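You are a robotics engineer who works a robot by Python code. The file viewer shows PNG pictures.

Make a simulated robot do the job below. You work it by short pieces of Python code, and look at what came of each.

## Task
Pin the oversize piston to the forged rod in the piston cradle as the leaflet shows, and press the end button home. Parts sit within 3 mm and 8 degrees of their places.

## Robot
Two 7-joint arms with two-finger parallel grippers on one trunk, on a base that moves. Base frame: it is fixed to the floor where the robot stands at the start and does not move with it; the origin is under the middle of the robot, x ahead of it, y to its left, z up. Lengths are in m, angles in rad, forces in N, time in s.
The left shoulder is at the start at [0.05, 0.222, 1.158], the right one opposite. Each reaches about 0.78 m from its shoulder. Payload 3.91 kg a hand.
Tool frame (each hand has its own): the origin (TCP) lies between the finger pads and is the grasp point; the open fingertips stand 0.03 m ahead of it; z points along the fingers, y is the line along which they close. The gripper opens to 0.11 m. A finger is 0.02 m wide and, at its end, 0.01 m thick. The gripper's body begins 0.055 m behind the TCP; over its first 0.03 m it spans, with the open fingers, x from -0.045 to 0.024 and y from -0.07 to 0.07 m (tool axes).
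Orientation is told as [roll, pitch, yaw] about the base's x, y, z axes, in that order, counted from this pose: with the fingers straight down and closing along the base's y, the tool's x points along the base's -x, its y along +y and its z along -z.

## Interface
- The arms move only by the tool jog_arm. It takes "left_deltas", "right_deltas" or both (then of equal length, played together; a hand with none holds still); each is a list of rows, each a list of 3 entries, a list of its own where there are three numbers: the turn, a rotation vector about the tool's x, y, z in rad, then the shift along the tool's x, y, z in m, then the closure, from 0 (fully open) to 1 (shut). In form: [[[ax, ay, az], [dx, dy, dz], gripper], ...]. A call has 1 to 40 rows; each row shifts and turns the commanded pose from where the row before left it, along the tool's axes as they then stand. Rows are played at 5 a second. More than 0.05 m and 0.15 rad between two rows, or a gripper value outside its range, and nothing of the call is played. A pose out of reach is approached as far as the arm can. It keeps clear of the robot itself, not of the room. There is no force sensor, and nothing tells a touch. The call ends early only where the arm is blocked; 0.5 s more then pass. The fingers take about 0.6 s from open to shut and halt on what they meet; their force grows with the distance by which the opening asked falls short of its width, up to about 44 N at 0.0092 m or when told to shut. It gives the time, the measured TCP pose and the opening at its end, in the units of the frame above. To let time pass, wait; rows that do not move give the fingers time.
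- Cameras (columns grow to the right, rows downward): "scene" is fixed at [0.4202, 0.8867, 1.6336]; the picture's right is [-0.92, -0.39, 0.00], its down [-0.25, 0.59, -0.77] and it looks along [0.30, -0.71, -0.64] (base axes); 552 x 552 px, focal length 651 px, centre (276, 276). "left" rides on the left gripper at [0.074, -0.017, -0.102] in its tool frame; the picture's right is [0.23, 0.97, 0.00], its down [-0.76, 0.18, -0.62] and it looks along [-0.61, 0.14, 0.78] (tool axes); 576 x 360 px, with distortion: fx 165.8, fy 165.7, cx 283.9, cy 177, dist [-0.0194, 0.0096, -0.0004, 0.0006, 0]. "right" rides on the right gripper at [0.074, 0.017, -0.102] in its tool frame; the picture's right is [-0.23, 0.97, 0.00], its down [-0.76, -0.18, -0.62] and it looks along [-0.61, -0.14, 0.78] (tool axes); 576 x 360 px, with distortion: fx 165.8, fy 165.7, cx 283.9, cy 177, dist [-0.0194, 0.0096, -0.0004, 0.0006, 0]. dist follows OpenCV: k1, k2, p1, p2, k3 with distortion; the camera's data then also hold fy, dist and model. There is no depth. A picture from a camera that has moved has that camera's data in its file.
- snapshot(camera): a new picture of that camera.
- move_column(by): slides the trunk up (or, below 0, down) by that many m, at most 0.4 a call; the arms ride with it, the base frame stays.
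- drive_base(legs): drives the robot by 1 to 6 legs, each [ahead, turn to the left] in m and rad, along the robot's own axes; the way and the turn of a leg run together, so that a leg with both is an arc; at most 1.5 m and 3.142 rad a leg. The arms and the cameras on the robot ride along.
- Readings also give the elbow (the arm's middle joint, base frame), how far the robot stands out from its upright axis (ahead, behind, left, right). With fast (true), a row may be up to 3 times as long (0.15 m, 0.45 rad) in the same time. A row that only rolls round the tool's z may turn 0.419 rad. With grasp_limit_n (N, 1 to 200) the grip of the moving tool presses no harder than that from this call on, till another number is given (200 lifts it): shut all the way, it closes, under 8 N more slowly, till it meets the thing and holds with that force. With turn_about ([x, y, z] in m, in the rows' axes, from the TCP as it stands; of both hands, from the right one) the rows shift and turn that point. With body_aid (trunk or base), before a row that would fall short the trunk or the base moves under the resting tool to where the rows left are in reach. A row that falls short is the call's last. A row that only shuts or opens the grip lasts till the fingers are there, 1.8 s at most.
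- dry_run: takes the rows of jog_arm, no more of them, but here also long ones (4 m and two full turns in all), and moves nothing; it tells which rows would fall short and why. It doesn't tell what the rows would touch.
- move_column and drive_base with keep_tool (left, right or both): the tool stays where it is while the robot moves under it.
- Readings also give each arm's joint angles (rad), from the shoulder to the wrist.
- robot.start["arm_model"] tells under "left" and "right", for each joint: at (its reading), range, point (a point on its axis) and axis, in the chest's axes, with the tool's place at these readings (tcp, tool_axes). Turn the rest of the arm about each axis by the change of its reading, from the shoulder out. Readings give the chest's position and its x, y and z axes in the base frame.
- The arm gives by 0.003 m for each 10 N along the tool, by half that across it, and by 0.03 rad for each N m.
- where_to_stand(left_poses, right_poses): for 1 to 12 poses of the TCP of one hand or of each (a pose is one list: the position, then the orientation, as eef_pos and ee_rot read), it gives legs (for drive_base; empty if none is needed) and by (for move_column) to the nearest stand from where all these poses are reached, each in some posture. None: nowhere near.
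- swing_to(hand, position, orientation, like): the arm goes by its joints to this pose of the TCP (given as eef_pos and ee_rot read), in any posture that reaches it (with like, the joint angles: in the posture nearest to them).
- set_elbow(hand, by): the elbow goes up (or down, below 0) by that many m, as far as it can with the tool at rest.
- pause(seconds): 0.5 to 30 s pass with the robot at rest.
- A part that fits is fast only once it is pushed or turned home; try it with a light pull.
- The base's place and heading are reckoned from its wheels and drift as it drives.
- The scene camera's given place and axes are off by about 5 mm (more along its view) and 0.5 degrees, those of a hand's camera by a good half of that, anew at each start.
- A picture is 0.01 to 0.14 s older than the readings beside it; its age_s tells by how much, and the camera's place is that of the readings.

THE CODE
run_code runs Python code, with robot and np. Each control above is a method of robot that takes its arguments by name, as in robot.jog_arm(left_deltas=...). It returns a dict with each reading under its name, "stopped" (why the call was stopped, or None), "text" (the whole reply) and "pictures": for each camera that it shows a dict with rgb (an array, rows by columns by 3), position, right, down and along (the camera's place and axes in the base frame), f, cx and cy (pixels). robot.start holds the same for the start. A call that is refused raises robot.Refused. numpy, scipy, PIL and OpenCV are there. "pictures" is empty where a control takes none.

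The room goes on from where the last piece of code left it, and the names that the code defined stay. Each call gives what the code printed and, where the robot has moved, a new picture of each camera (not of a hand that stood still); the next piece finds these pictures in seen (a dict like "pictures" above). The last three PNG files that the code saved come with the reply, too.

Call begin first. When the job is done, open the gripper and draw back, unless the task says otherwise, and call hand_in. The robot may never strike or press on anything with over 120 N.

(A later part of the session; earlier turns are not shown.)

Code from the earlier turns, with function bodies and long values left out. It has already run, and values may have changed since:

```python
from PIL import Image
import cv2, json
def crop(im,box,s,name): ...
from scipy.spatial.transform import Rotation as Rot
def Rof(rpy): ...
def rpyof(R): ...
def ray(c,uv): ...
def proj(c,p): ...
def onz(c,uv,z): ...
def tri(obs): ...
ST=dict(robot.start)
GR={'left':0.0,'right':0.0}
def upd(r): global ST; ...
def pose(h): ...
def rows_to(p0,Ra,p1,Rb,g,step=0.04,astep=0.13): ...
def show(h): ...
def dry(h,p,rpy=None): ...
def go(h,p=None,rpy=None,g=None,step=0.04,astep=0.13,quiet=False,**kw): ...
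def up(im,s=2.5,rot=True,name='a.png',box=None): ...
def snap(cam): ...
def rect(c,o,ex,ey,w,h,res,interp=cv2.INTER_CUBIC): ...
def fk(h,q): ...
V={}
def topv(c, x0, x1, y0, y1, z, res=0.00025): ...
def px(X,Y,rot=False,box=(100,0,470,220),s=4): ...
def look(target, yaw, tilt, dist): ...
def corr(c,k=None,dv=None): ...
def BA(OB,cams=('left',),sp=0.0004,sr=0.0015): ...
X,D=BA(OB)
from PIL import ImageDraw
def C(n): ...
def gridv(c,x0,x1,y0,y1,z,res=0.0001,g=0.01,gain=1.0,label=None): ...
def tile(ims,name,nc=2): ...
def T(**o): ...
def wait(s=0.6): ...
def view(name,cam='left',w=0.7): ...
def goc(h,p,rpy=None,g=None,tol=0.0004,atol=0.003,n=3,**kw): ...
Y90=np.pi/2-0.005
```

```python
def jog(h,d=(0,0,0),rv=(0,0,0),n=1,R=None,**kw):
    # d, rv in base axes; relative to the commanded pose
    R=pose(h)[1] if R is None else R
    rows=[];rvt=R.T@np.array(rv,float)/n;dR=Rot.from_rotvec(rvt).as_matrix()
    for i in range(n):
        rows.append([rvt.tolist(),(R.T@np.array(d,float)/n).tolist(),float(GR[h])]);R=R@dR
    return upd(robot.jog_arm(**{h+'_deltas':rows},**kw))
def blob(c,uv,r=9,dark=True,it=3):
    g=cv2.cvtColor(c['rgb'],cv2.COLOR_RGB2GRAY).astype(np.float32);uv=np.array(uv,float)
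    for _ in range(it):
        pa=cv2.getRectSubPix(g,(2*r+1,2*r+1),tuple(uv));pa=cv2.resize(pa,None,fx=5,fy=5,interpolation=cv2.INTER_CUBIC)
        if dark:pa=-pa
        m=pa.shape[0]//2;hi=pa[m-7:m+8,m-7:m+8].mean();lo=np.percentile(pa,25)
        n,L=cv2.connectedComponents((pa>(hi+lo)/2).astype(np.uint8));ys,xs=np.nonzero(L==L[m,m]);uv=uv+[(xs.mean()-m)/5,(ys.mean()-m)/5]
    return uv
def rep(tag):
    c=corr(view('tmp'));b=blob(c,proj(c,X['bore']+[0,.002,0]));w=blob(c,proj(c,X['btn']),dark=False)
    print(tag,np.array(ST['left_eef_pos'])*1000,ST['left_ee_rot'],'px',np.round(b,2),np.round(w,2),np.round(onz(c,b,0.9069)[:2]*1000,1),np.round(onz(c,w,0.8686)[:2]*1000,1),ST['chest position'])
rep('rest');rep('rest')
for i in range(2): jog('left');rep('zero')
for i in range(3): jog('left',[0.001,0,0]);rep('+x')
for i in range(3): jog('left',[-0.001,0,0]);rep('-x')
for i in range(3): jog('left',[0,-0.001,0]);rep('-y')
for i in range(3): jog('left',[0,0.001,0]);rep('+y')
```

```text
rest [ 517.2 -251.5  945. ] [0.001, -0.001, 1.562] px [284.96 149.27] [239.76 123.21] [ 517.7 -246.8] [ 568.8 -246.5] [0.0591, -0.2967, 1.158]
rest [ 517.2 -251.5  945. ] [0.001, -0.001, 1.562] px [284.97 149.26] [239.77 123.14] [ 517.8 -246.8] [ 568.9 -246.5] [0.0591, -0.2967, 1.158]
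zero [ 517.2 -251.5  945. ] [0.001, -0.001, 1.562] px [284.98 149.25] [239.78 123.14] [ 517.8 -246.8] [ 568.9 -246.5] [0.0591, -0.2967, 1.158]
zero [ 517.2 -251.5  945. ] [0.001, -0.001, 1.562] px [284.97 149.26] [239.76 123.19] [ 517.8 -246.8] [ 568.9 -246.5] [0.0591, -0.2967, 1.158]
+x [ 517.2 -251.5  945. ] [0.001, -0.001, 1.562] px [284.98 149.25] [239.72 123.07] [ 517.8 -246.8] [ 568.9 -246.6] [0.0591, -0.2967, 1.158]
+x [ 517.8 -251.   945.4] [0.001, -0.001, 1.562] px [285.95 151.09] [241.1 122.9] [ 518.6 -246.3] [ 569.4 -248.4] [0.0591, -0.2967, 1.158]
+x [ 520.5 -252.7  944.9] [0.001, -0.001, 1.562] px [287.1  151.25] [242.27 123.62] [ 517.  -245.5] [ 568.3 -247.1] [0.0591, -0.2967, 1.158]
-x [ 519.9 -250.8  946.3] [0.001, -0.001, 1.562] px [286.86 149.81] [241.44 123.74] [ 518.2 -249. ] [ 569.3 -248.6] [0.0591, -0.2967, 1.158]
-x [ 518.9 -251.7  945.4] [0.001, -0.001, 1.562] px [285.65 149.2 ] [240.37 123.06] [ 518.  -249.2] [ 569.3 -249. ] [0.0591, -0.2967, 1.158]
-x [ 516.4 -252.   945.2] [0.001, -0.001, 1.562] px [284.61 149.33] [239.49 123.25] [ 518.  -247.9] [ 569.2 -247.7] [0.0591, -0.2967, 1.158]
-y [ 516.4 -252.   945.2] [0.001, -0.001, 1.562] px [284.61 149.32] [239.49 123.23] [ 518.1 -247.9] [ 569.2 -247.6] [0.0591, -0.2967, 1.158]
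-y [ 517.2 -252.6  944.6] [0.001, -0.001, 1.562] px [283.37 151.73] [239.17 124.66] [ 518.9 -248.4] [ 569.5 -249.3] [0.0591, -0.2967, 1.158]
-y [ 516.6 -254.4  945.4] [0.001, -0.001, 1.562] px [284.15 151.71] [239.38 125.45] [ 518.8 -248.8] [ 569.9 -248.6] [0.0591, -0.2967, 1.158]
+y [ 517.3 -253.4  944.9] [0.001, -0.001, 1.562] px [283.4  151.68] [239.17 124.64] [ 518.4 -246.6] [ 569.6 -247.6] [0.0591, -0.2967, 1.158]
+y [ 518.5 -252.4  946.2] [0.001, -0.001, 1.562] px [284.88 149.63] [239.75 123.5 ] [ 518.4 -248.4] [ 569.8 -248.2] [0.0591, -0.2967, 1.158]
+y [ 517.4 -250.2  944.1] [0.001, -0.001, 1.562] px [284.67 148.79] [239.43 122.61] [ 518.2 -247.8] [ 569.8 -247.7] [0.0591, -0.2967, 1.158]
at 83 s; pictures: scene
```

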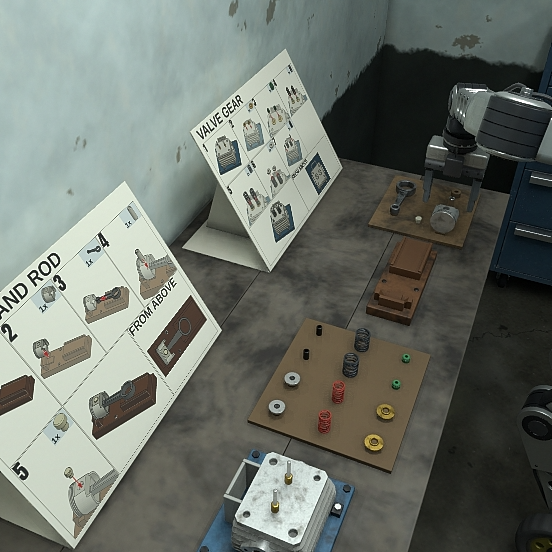

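```python
CMD={'left':[np.array([0.51725,-0.2513,0.9452]),Rof([0.001,-0.001,1.562])],'right':list(pose('right'))}
LOG=[]
def mv(h,p=None,rpy=None,g=None,d=None,step=0.03,astep=0.12,quiet=False,w=0.0,**kw):
    p0,Ra=CMD[h];Rb=Ra if rpy is None else (Rof(rpy) if np.ndim(rpy)==1 else rpy)
    p=p0.copy() if p is None else np.array(p,float)
    if d is not None:p=p+np.array(d,float)
    if g is not None: GR[h]=g
    rows=rows_to(p0,Ra,p,Rb,GR[h],step,astep)
    for i in range(0,len(rows),40):
        r=upd(robot.jog_arm(**{h+'_deltas':rows[i:i+40]},**kw))
        if r['stopped']:print(r['text']);break
    if w:wait(w)
    CMD[h]=[p,Rb];p1,R1=pose(h);e=p1-p;er=Rot.from_matrix(R1@Rb.T).as_rotvec();LOG.append((h,p,e,er))
    bad=r['stopped'] or np.linalg.norm(e)>0.006 or np.linalg.norm(er)>0.03
    if not quiet or bad: print(h,'cmd',np.round(p*1000,1),'err',np.round(e*1000,1),'rot err',np.round(er*1000,0),'gap',ST[h+'_finger_gap'],'q7',ST[h+'_joint angles'][4:],'t',ST['time'])
    if bad: print(r['text'][:400]);raise RuntimeError('off')
    return r
def gap(w): return 1-w/0.11
mv('left',[0.5180,-0.2515,0.925],[0,0,Y90],step=0.01,w=0.5)
mv('left',[0.5180,-0.2515,0.907],step=0.006,w=0.5);view('p3')
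up(V['p3']['rgb'],box=(150,40,420,220),s=5,name='a.png',rot=False)
```

```text
left cmd [ 518.  -251.5  925. ] err [-0.2 -0.2  1.4] rot err [ 1.  1. -4.] gap 0.0769 q7 [-1.408, 1.197, -0.267] t 85.5
left cmd [ 518.  -251.5  907. ] err [ 0.5 -0.2  0.6] rot err [ 1.  1. -4.] gap 0.0769 q7 [-1.44, 1.168, -0.258] t 87.1
at 88 s; pictures: scene, left, a.png
```

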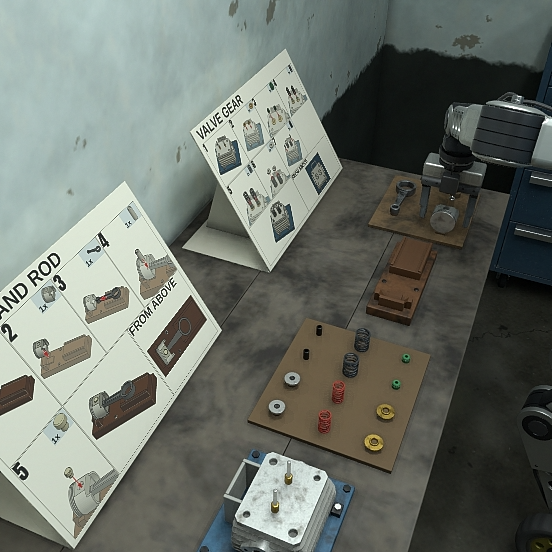

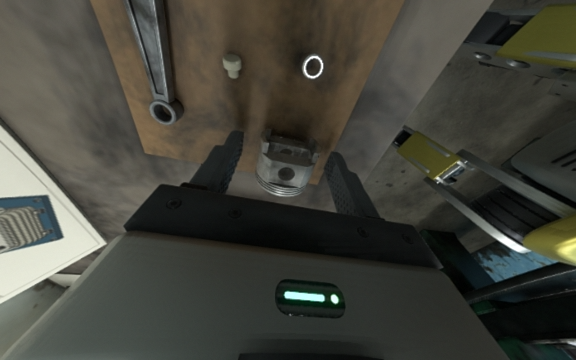

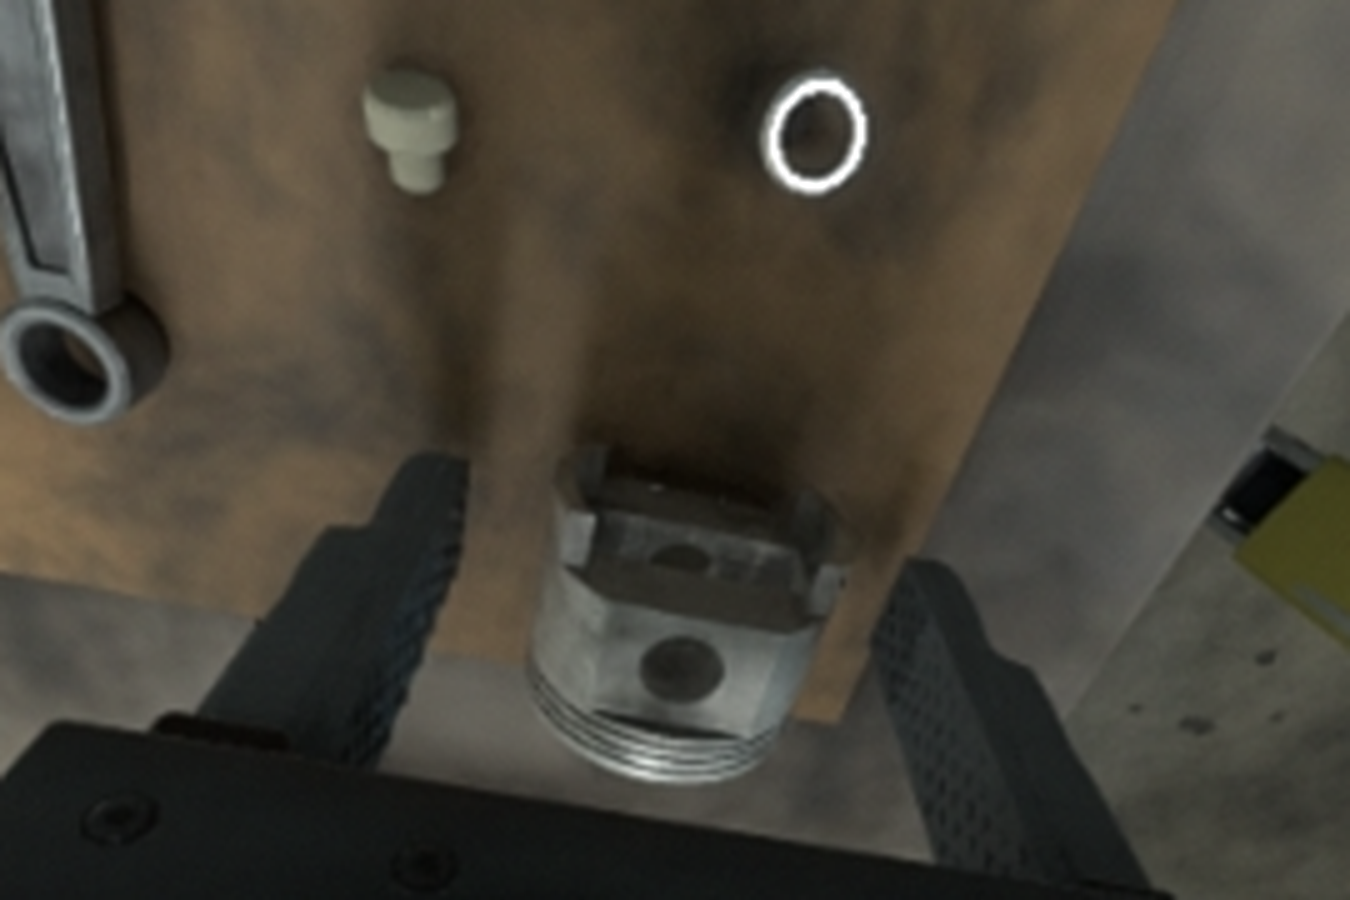

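```python
ms=[]
for n,c in V.items():
    p,R=c['tcp'];A=np.array([c['right'],c['down'],c['along']]).T
    ms.append(np.r_[R.T@(c['position']-p),Rot.from_matrix(R.T@A).as_rotvec()])
ms=np.array(ms);print(ms.mean(0),ms.std(0));MNT={'left':ms.mean(0)}
def camat(c,p,R):
    m=MNT[c['cam']];A=R@Rot.from_rotvec(m[3:]).as_matrix();d=dict(c)
    d.update(position=p+R@m[:3],right=A[:,0],down=A[:,1],along=A[:,2]);return corr(d)
_view=view
def view(name,cam='left',w=0.7):
    c=_view(name,cam,w);c['cmd']=(CMD[cam][0].copy(),CMD[cam][1].copy());return c
V['p3']['cmd']=(CMD['left'][0].copy(),CMD['left'][1].copy())
def CC(n): return camat(V[n],*V[n]['cmd'])
def grip(h,g,f=None):
    GR[h]=g;kw={} if f is None else {'grasp_limit_n':f}
    r=upd(robot.jog_arm(**{h+'_deltas':[[[0,0,0],[0,0,0],float(g)]]*3},**kw));wait(0.6);print('gap',ST[h+'_finger_gap'],np.round((pose(h)[0]-CMD[h][0])*1000,1))
grip('left',1.0,25);view('p4')
tile([gridv(CC(n),0.473,0.563,-0.285,-0.215,0.9069,label=n,gain=1.3) for n in ['p3','p4']],'a.png')
```

```text
[ 0.0739 -0.0174 -0.1026 -0.5673 -0.4503  1.2872] [0.0008 0.0008 0.0009 0.001  0.0012 0.0012]
gap 0.0495 [ 0.5 -0.2  0.8]
at 91 s; pictures: scene, left, a.png
```

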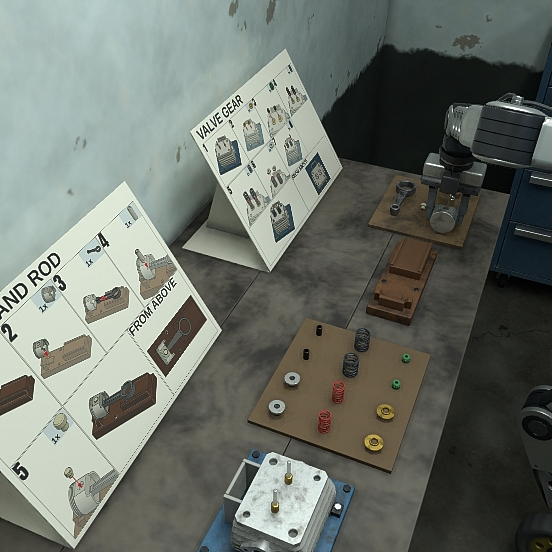

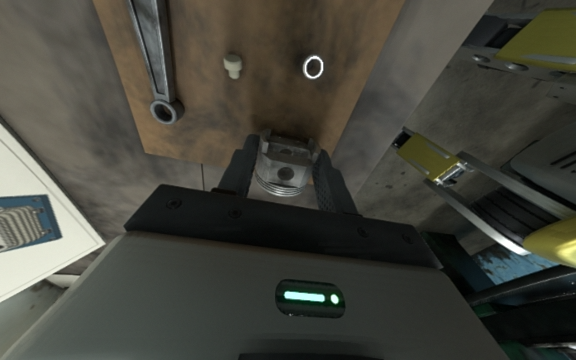

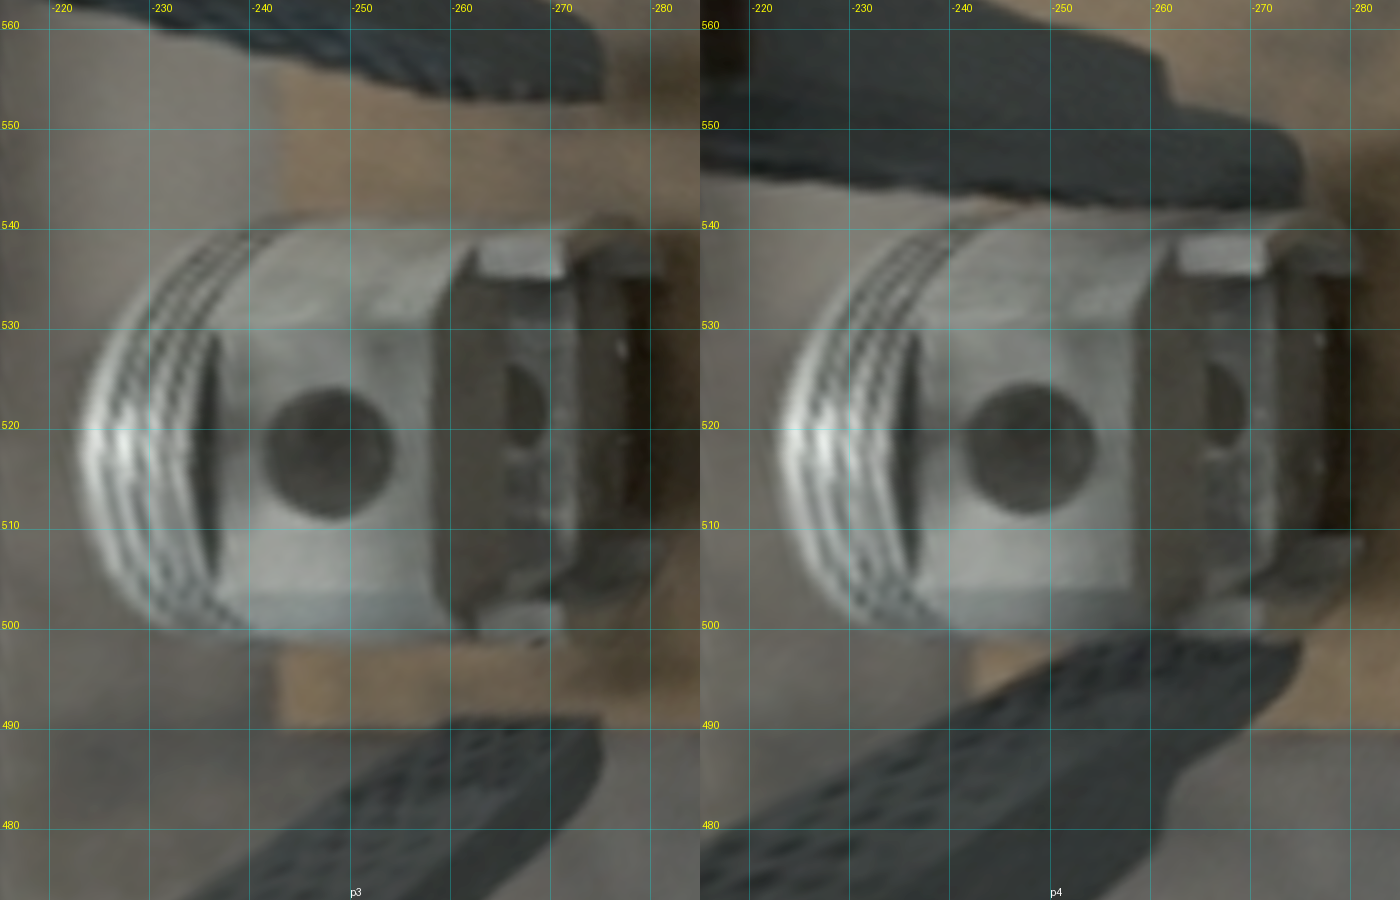

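```python
mv('left',d=[0,0,0.02],step=0.005,quiet=True);mv('left',d=[0,0,0.045],step=0.015);view('p5')
mv('left',[0.5496,0.006,0.965],step=0.02,w=0.5);view('p6')
mv('left',[0.5496,0.006,0.945],step=0.01,w=0.5);view('p7')
up(V['p5']['rgb'],box=(150,0,420,220),s=4,name='a.png',rot=False)
tile([gridv(CC(n),0.505,0.595,-0.035,0.055,0.8705,res=0.00013,label=n,gain=1.3) for n in ['p6','p7']],'b.png')
```

```text
left cmd [ 518.  -251.5  972. ] err [-0.3  0.3  1.9] rot err [-7. -2. -1.] gap 0.0495 q7 [-1.34, 1.29, -0.281] t 93.6
left cmd [549.6   6.  965. ] err [ 0.1 -1.4 -0.3] rot err [1. 2. 0.] gap 0.0495 q7 [-1.461, 1.417, -0.93] t 97.8
left cmd [549.6   6.  945. ] err [ 0.5 -0.1 -0.1] rot err [1. 2. 0.] gap 0.0495 q7 [-1.48, 1.365, -0.929] t 100.0
at 101 s; pictures: scene, left, a.png, b.png
```

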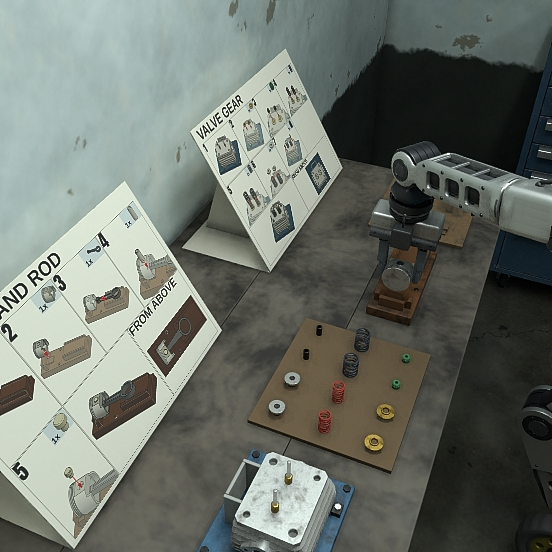

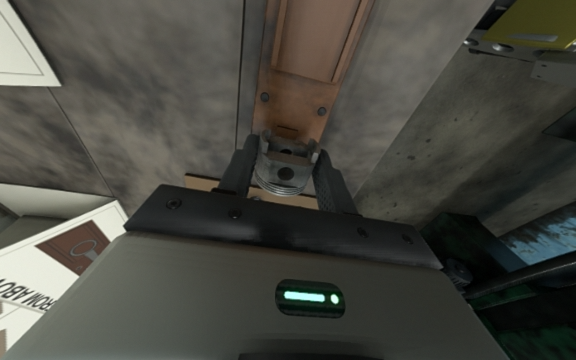

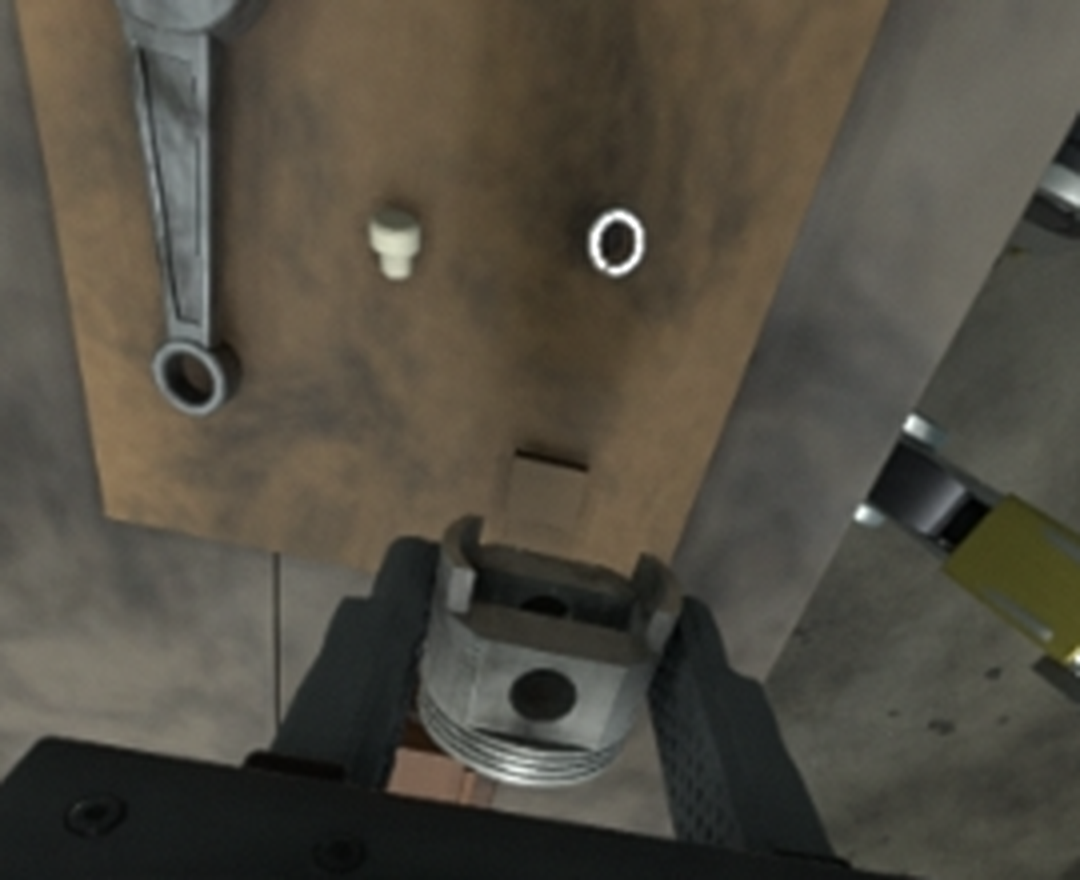

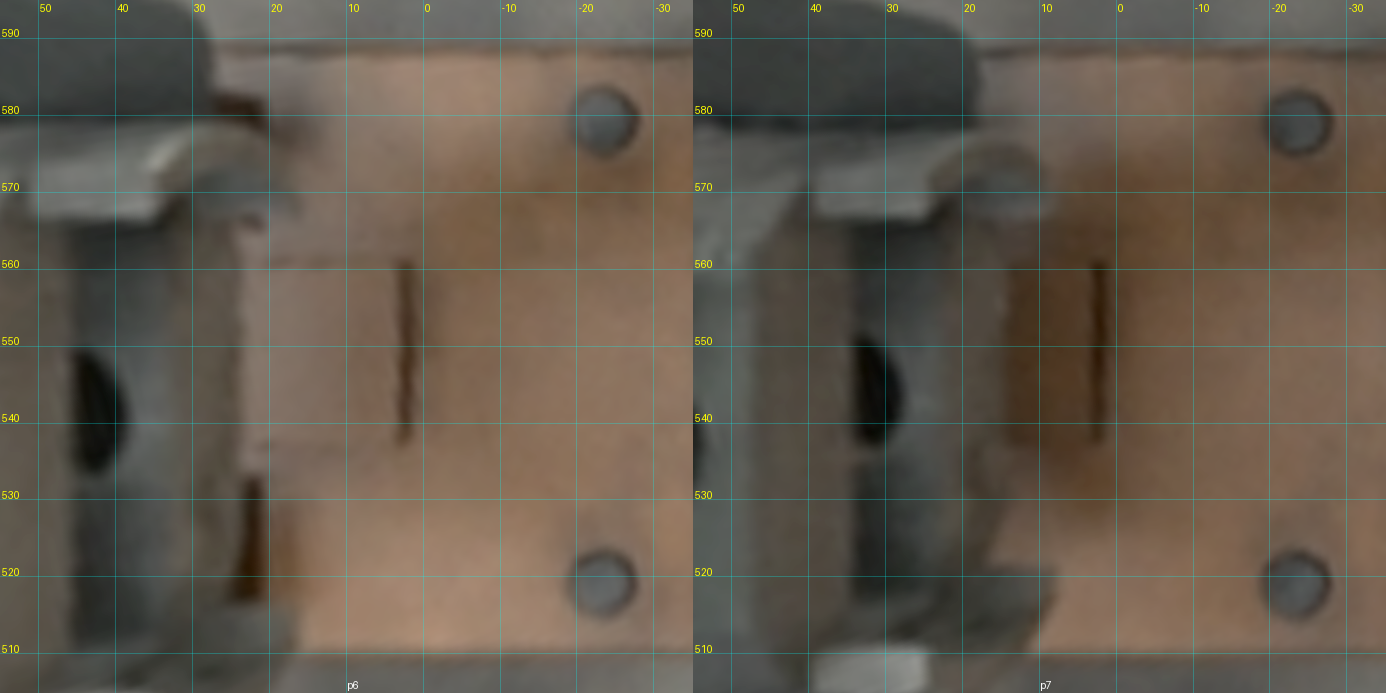

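```python
def held(n):
    c=CC(n);p,R=V[n]['cmd'];b=blob(c,proj(c,p+[0,0.0035,0]),r=8)
    o=[onz(c,scr(c,X[k]),0.8704)[:2]*1000 for k in ('sA','sB')]
    print(n,'bore px',np.round(b,2),'screws',np.round(o,1).tolist())
def scr(c,p,z=0.8704):
    res=0.0001;im=topv(c,p[0]-0.009,p[0]+0.009,p[1]-0.009,p[1]+0.009,z,res).astype(np.float32)
    s=(im[...,0]-im[...,2])/(im.sum(2)+1);s=cv2.GaussianBlur(s,(0,0),2);m=s<(np.percentile(s,8)+np.percentile(s,70))/2
    n,L=cv2.connectedComponents(m.astype(np.uint8));ys,xs=np.nonzero(L==L[90,90])
    return proj(c,[p[0]+0.009-ys.mean()*res,p[1]+0.009-xs.mean()*res,z])
held('p6');held('p7')
for z in (0.928,0.922,0.919,0.9175):
    mv('left',[0.5493,0.0072,z],step=0.004,w=0.3);view('q%d'%(z*1e4));held('q%d'%(z*1e4))
up(V['q9175']['rgb'],box=(200,60,380,220),s=6,name='a.png',rot=False)
```

```text
p6 bore px [285.24 173.22] screws [[518.8, -23.1], [579.6, -22.7]]
p7 bore px [285.22 173.23] screws [[518.7, -23.3], [579.3, -23.3]]
Traceback (most recent call last):
  File "code23", line 13, in <module>
    mv('left',[0.5493,0.0072,z],step=0.004,w=0.3);view('q%d'%(z*1e4));held('q%d'%(z*1e4))
    ~~^^^^^^^^^^^^^^^^^^^^^^^^^^^^^^^^^^^^^^^^^^^
  File "code20", line 13, in mv
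    if w:wait(w)
         ~~~~^^^
  File "code18", line 2, in wait
    def wait(s=0.6): return upd(robot.pause(seconds=s))
                                ~~~~~~~~~~~^^^^^^^^^^^
Refused: 0.3 is not a number from 0.5 to 30
at 102 s; pictures: scene, left
```

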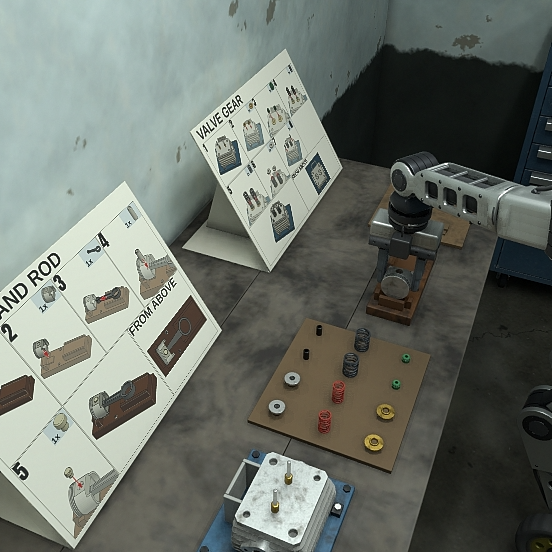

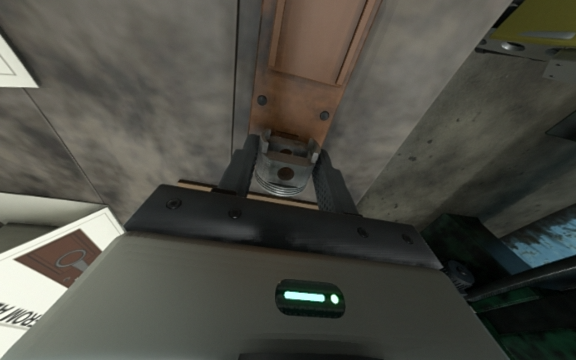

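```python
def wait(s=0.6): return upd(robot.pause(seconds=max(s,0.5)))
CMD['left'][0]=np.array([0.5493,0.0072,0.928]);show('left')
for z in (0.922,0.919,0.9175,0.916):
    mv('left',[0.5493,0.0072,z],step=0.004,w=0.5);view('q%d'%round(z*1e4));held('q%d'%round(z*1e4))
up(V['q9160']['rgb'],box=(200,60,380,220),s=6,name='a.png',rot=False)
```

```text
left pos [0.5492 0.0058 0.9275] rot [ 0.002 -0.001  1.566] gap 0.0495 q [1.888, 1.258, -2.1, 1.735, -1.51, 1.335, -0.925] elb [0.3143, 0.1637, 1.1842] t 102.0
left cmd [549.3   7.2 922. ] err [-1.2 -0.9 -0.5] rot err [1. 2. 0.] gap 0.0495 q7 [-1.515, 1.318, -0.925] t 103.2
q9220 bore px [285.19 173.25] screws [[519.2, -23.2], [580.2, -22.9]]
left cmd [549.3   7.2 919. ] err [-0.4 -1.1  0.3] rot err [1. 2. 0.] gap 0.0495 q7 [-1.518, 1.311, -0.925] t 104.9
q9190 bore px [285.23 173.23] screws [[519.4, -23.1], [579.8, -22.9]]
left cmd [549.3   7.2 917.5] err [-0.4 -1.2  1.8] rot err [ 3. -2.  0.] gap 0.0495 q7 [-1.52, 1.311, -0.923] t 106.4
q9175 bore px [285.21 173.24] screws [[519.8, -23.5], [579.8, -23.4]]
left cmd [549.3   7.2 916. ] err [-0.3 -1.5  3. ] rot err [ 3. -2.  0.] gap 0.0495 q7 [-1.52, 1.309, -0.922] t 107.9
q9160 bore px [285.37 173.06] screws [[519.9, -23.5], [579.6, -23.5]]
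at 109 s; pictures: scene, left, a.png
```

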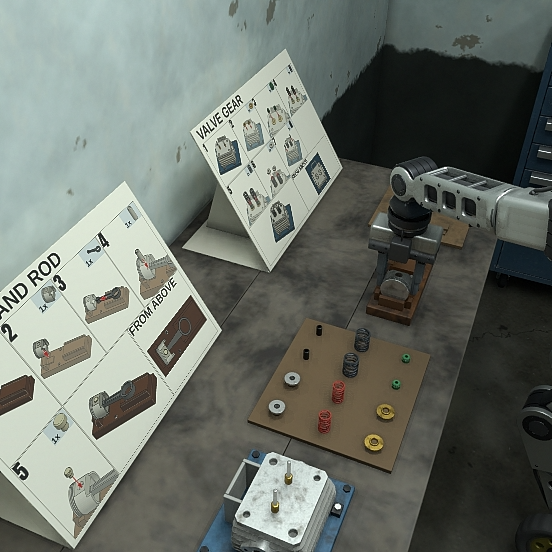

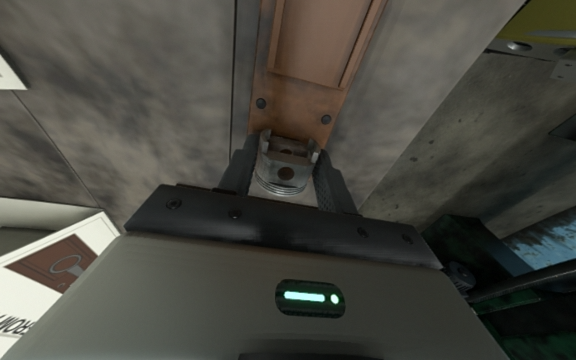

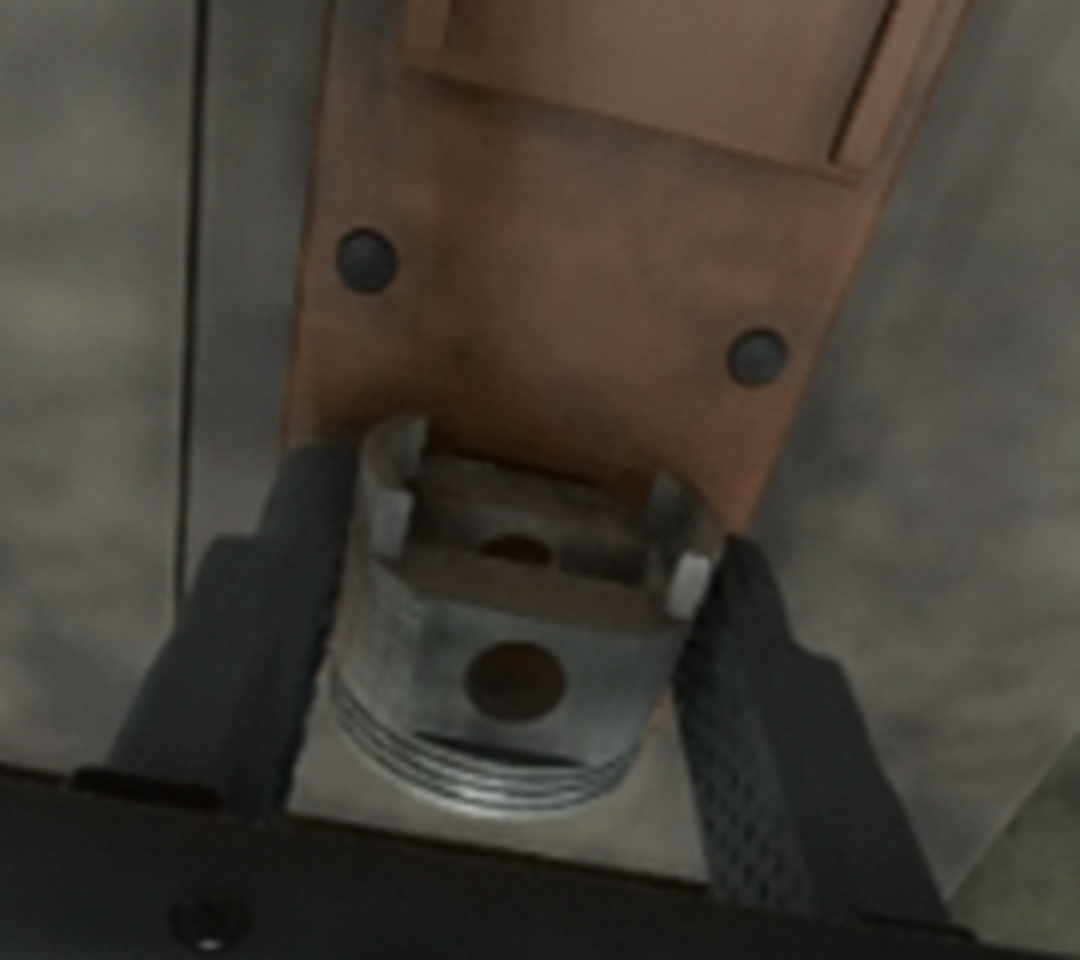

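```python
mv('left',[0.5495,0.0072,0.9188],w=0.5);view('q1');held('q1')
for y in (0.0088,0.0104,0.012):
    mv('left',[0.5495,y,0.9186],w=0.5);view('q2');held('q2')
```

```text
left cmd [549.5   7.2 918.8] err [-0.5 -1.4  0.2] rot err [ 1. -1.  0.] gap 0.0495 q7 [-1.518, 1.311, -0.923] t 109.6
q1 bore px [285.34 173.05] screws [[519.5, -22.7], [579.9, -22.7]]
left cmd [549.5   8.8 918.6] err [0.4 0.  0. ] rot err [-0. -1.  0.] gap 0.0495 q7 [-1.518, 1.309, -0.93] t 111.5
q2 bore px [285.34 173.06] screws [[519.3, -22.9], [580.1, -22.9]]
left cmd [549.5  10.4 918.6] err [ 0.1 -1.3  0.1] rot err [-6. -3. -2.] gap 0.0495 q7 [-1.518, 1.306, -0.935] t 113.1
q2 bore px [285.35 173.07] screws [[519.5, -21.5], [580.2, -21.3]]
left cmd [549.5  12.  918.6] err [-0.8 -3.1  0.2] rot err [-8. -2. -3.] gap 0.0495 q7 [-1.513, 1.307, -0.942] t 114.7
q2 bore px [285.25 173.25] screws [[519.8, -20.4], [579.3, -24.9]]
at 115 s; pictures: scene
```

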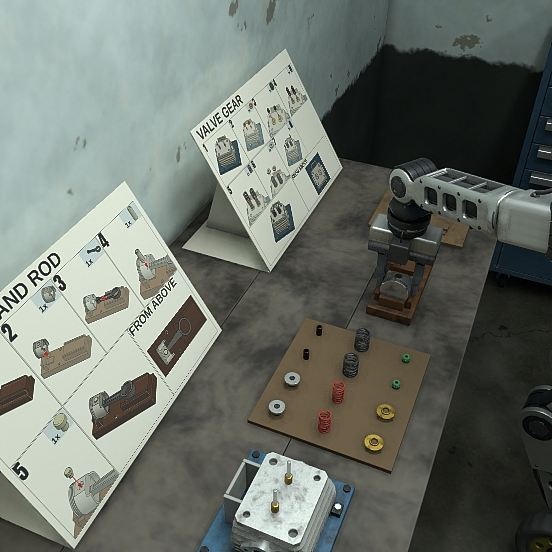

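```python
mv('left',[0.5495,0.0092,0.9186],w=0.5);view('q3');held('q3')
grip('left',gap(0.058));grip('left',gap(0.075));view('q4');held('q4')
mv('left',d=[0,0,0.045],step=0.012,w=0.5);view('r1')
mv('left',[0.533,0.085,0.965],w=0.5);view('r2')
tile([gridv(CC(n),0.510,0.590,-0.035,0.045,0.9186,label=n,gain=1.3,res=0.00011) for n in ['q3','q4','r1','r2']],'a.png')
```

```text
left cmd [549.5   9.2 918.6] err [-0.8 -0.7 -0.1] rot err [-3.  1.  0.] gap 0.0495 q7 [-1.52, 1.311, -0.93] t 116.3
q3 bore px [285.24 173.2 ] screws [[519.6, -23.1], [580.2, -23.0]]
gap 0.0584 [-0.7 -0.7 -0.1]
gap 0.0755 [-0.8 -0.7 -0.1]
q4 bore px [285.91 169.81] screws [[519.7, -22.9], [580.0, -22.8]]
left cmd [549.5   9.2 963.6] err [-0.7  0.9  0.5] rot err [-3.  1.  0.] gap 0.0755 q7 [-1.487, 1.442, -0.937] t 122.6
left cmd [533.  85. 965.] err [-0.5 -0.4  0.5] rot err [-3.  2. -1.] gap 0.0755 q7 [-1.536, 1.511, -1.143] t 124.8
at 125 s; pictures: scene, left, a.png
```

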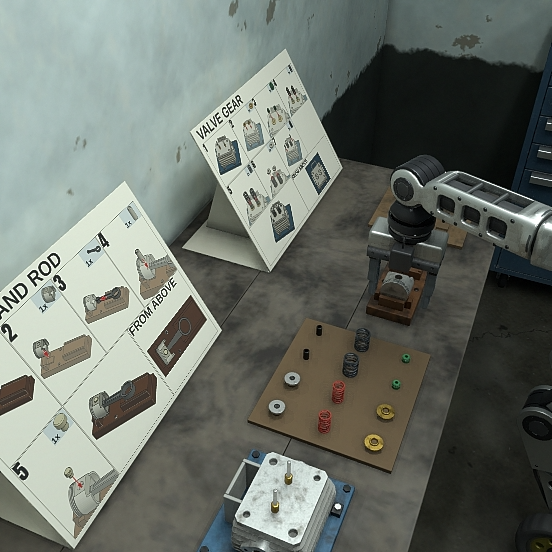

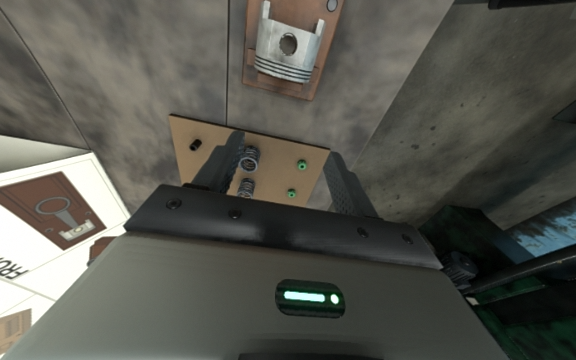

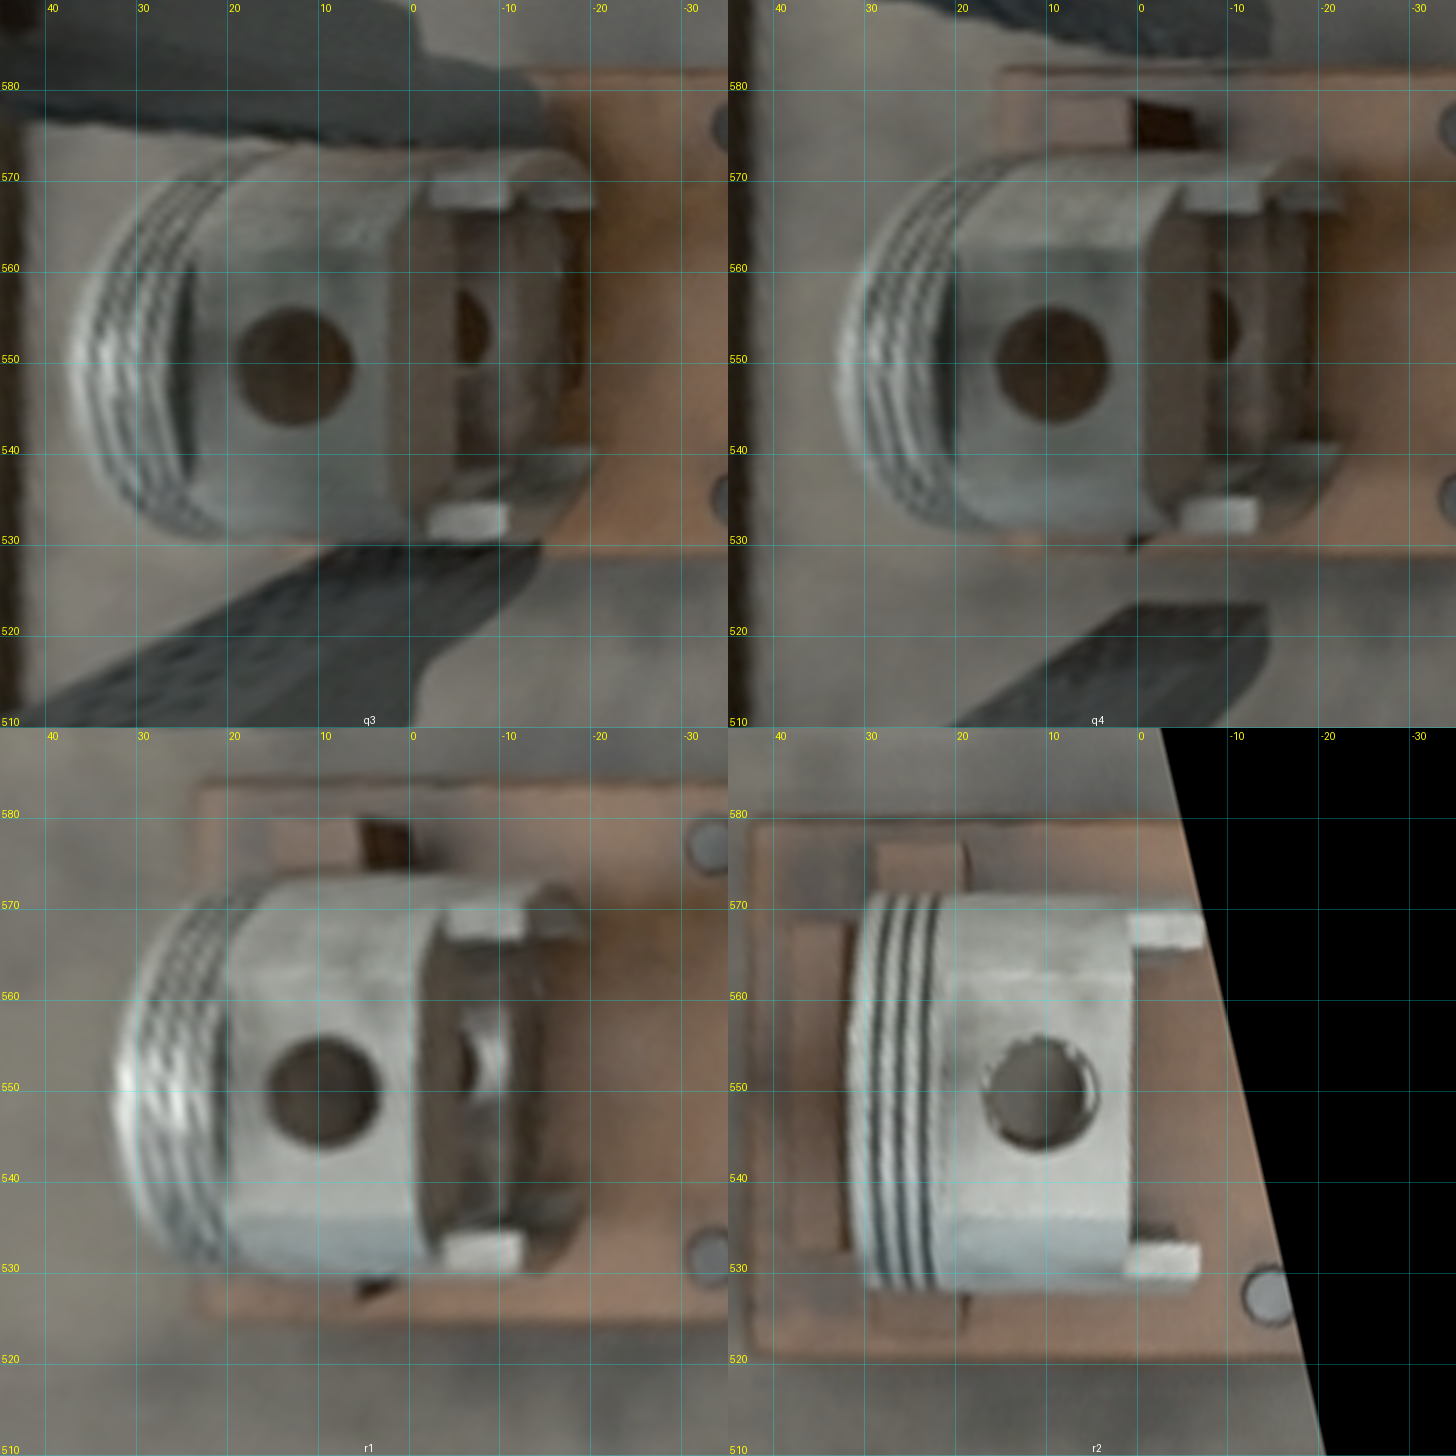

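```python
mv('left',[0.55,0.0,1.0],[0,0,3.0],quiet=True)
mv('left',[0.567,-0.063,0.975],[0,0,-np.pi/2-0.005],w=0.5);view('r3')
YM=-np.pi/2-0.005
mv('left',[0.567,-0.063,0.94],step=0.015,w=0.5);view('r4')
tile([gridv(CC(n),0.510,0.590,-0.035,0.045,0.9165,label=n,gain=1.3,res=0.00011) for n in ['r3','r4']],'a.png')
mv('left',d=[0,0,0.03],quiet=True)
dry('left',[0.6229,-0.3203,0.93])
```

```text
left cmd [567. -63. 975.] err [-0.3 -0.4 -0.3] rot err [-3. -2. -1.] gap 0.0755 q7 [-1.393, 1.382, 2.356] t 132.1
left cmd [567. -63. 940.] err [-1.2  0.  -0.5] rot err [-3. -2. -1.] gap 0.0755 q7 [-1.436, 1.3, 2.365] t 134.2
every row is in reach
at 136 s; pictures: scene, left, a.png
```

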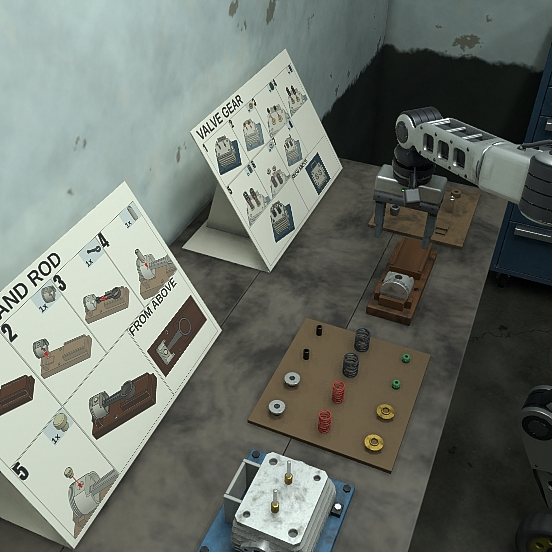

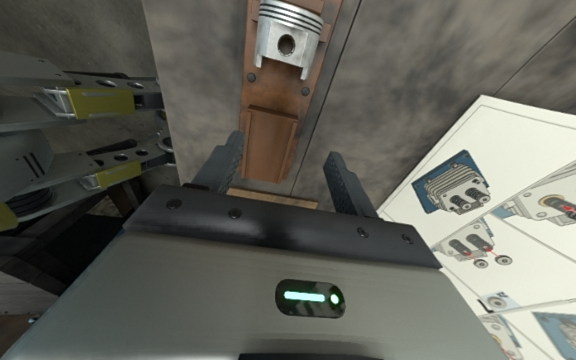

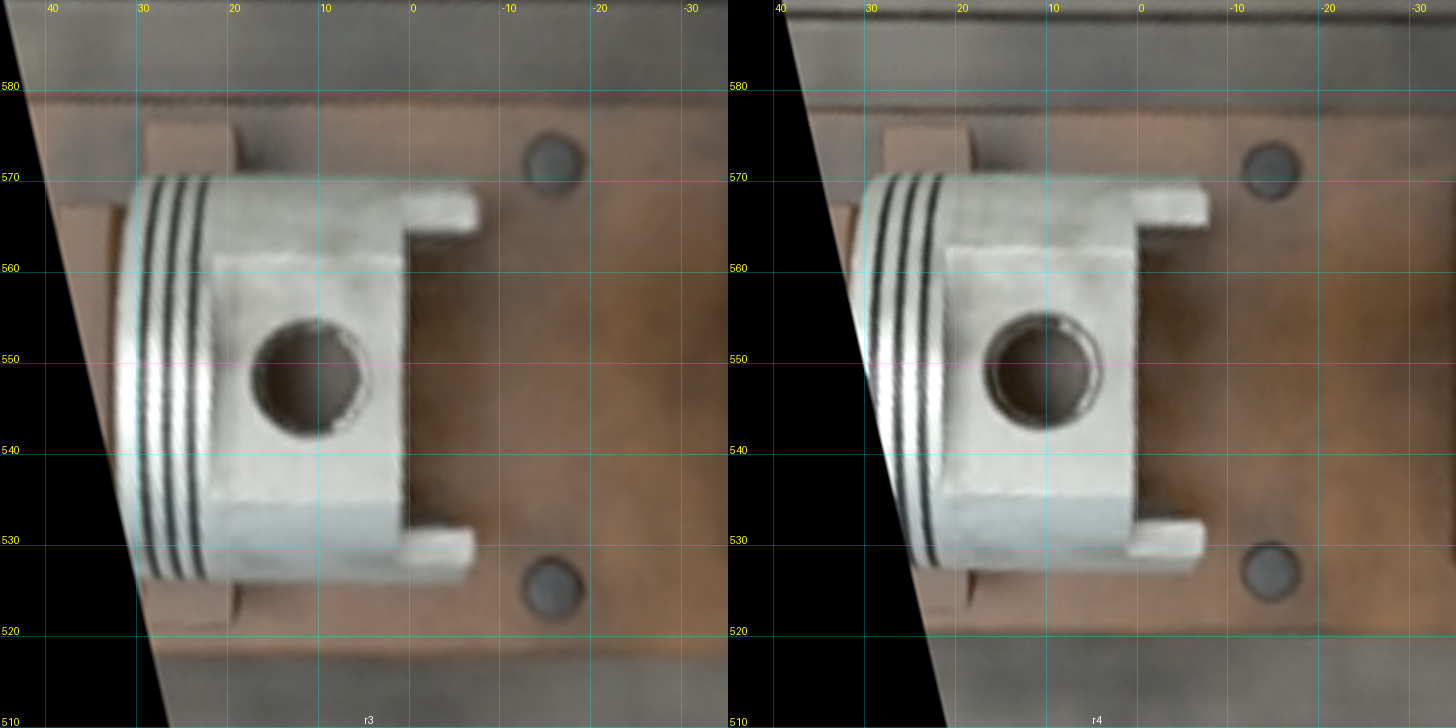

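```python
mv('left',[0.6229,-0.3203,0.96],g=gap(0.036),w=0.5);view('s1')
mv('left',[0.6229,-0.3203,0.915],step=0.012,w=0.5);view('s2')
tile([gridv(CC(n),0.595,0.655,-0.39,-0.245,0.8732,label=n,res=0.00011,gain=1.3) for n in ['s1','s2']],'a.png',1)
```

```text
left cmd [ 622.9 -320.3  960. ] err [-0.1 -1.3  1.1] rot err [-3. -2. -1.] gap 0.0365 q7 [-1.246, 1.36, 2.543] t 138.6
left cmd [ 622.9 -320.3  915. ] err [ 0.5 -1.1  1.4] rot err [-3. -2. -1.] gap 0.0365 q7 [-1.283, 1.286, 2.541] t 140.9
at 142 s; pictures: scene, left, a.png
```

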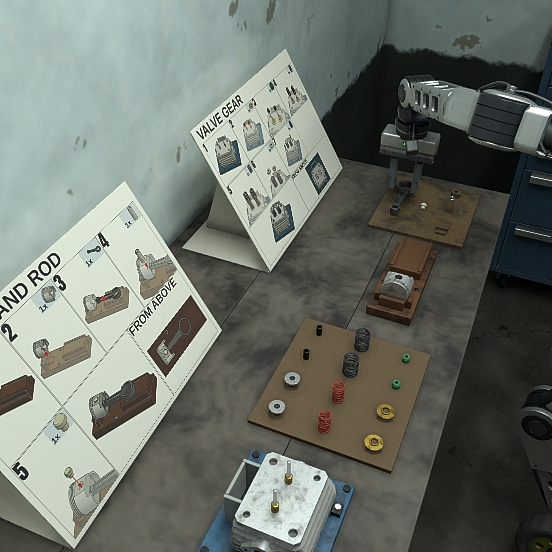

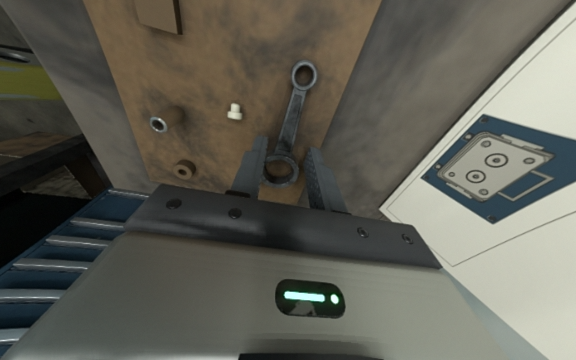

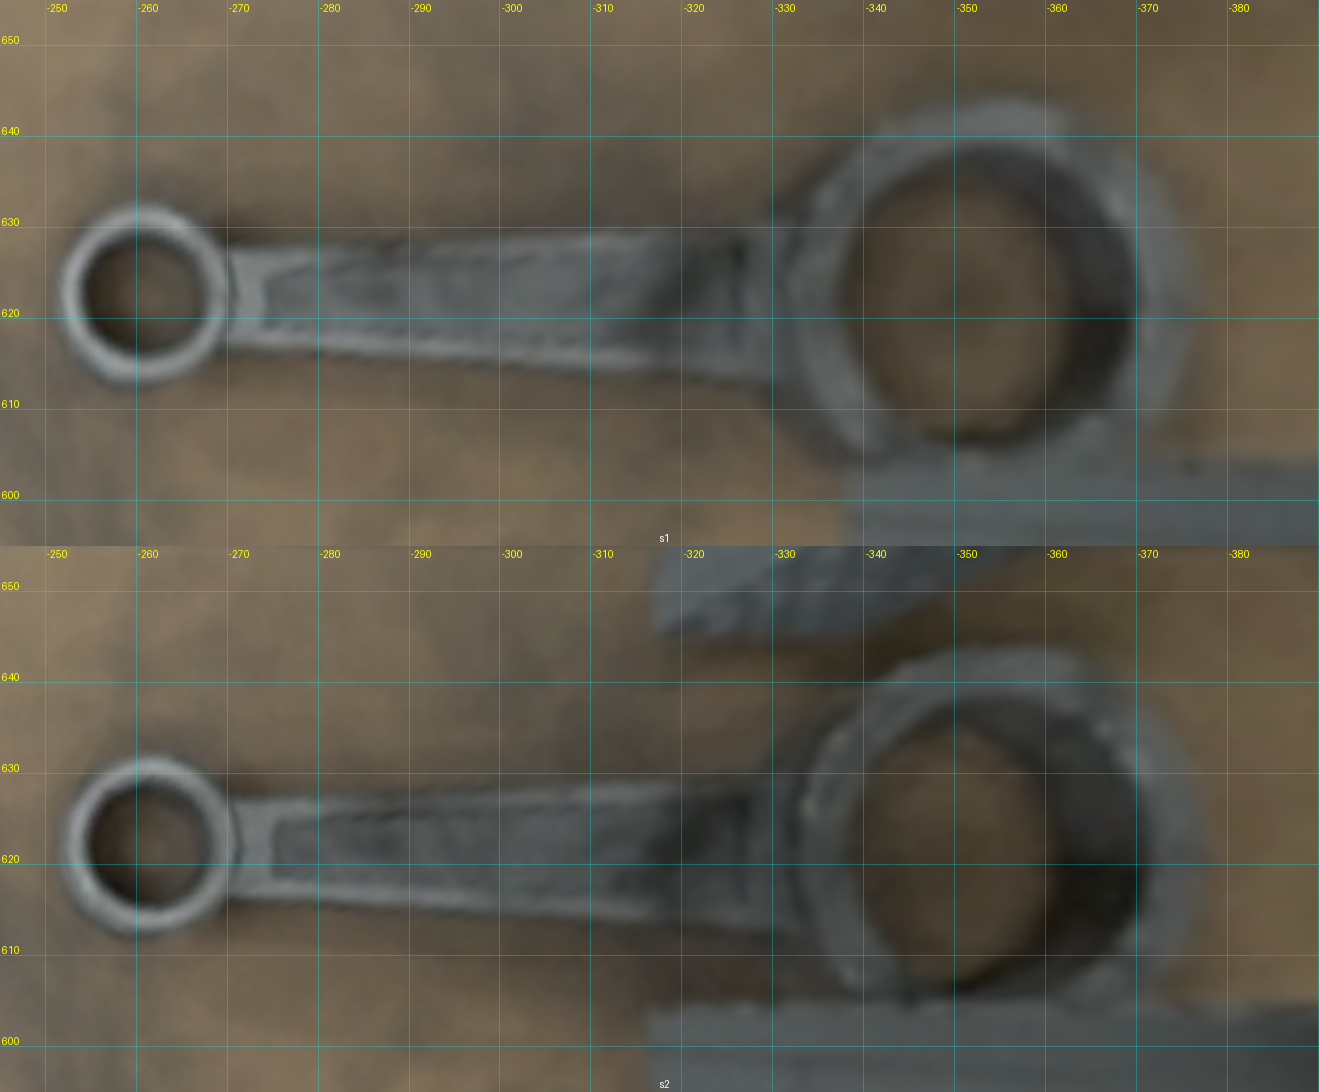

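```python
mv('left',[0.6222,-0.3185,0.900],step=0.008,w=0.5)
mv('left',[0.6222,-0.3185,0.8888],step=0.004,w=0.5);view('s3')
grip('left',1.0,40);view('s4')
tile([gridv(CC(n),0.595,0.655,-0.39,-0.245,0.8732,label=n,res=0.00011,gain=1.3) for n in ['s3','s4']],'a.png',1)
```

```text
left cmd [ 622.2 -318.5  900. ] err [ 0.6 -0.9  0.9] rot err [-3. -2. -1.] gap 0.0365 q7 [-1.297, 1.258, 2.543] t 143.0
left cmd [ 622.2 -318.5  888.8] err [ 1.  -0.6  0. ] rot err [-3. -2. -1.] gap 0.0365 q7 [-1.306, 1.243, 2.538] t 144.5
gap 0.0161 [ 1.  -0.5  0. ]
at 147 s; pictures: scene, left, a.png
```

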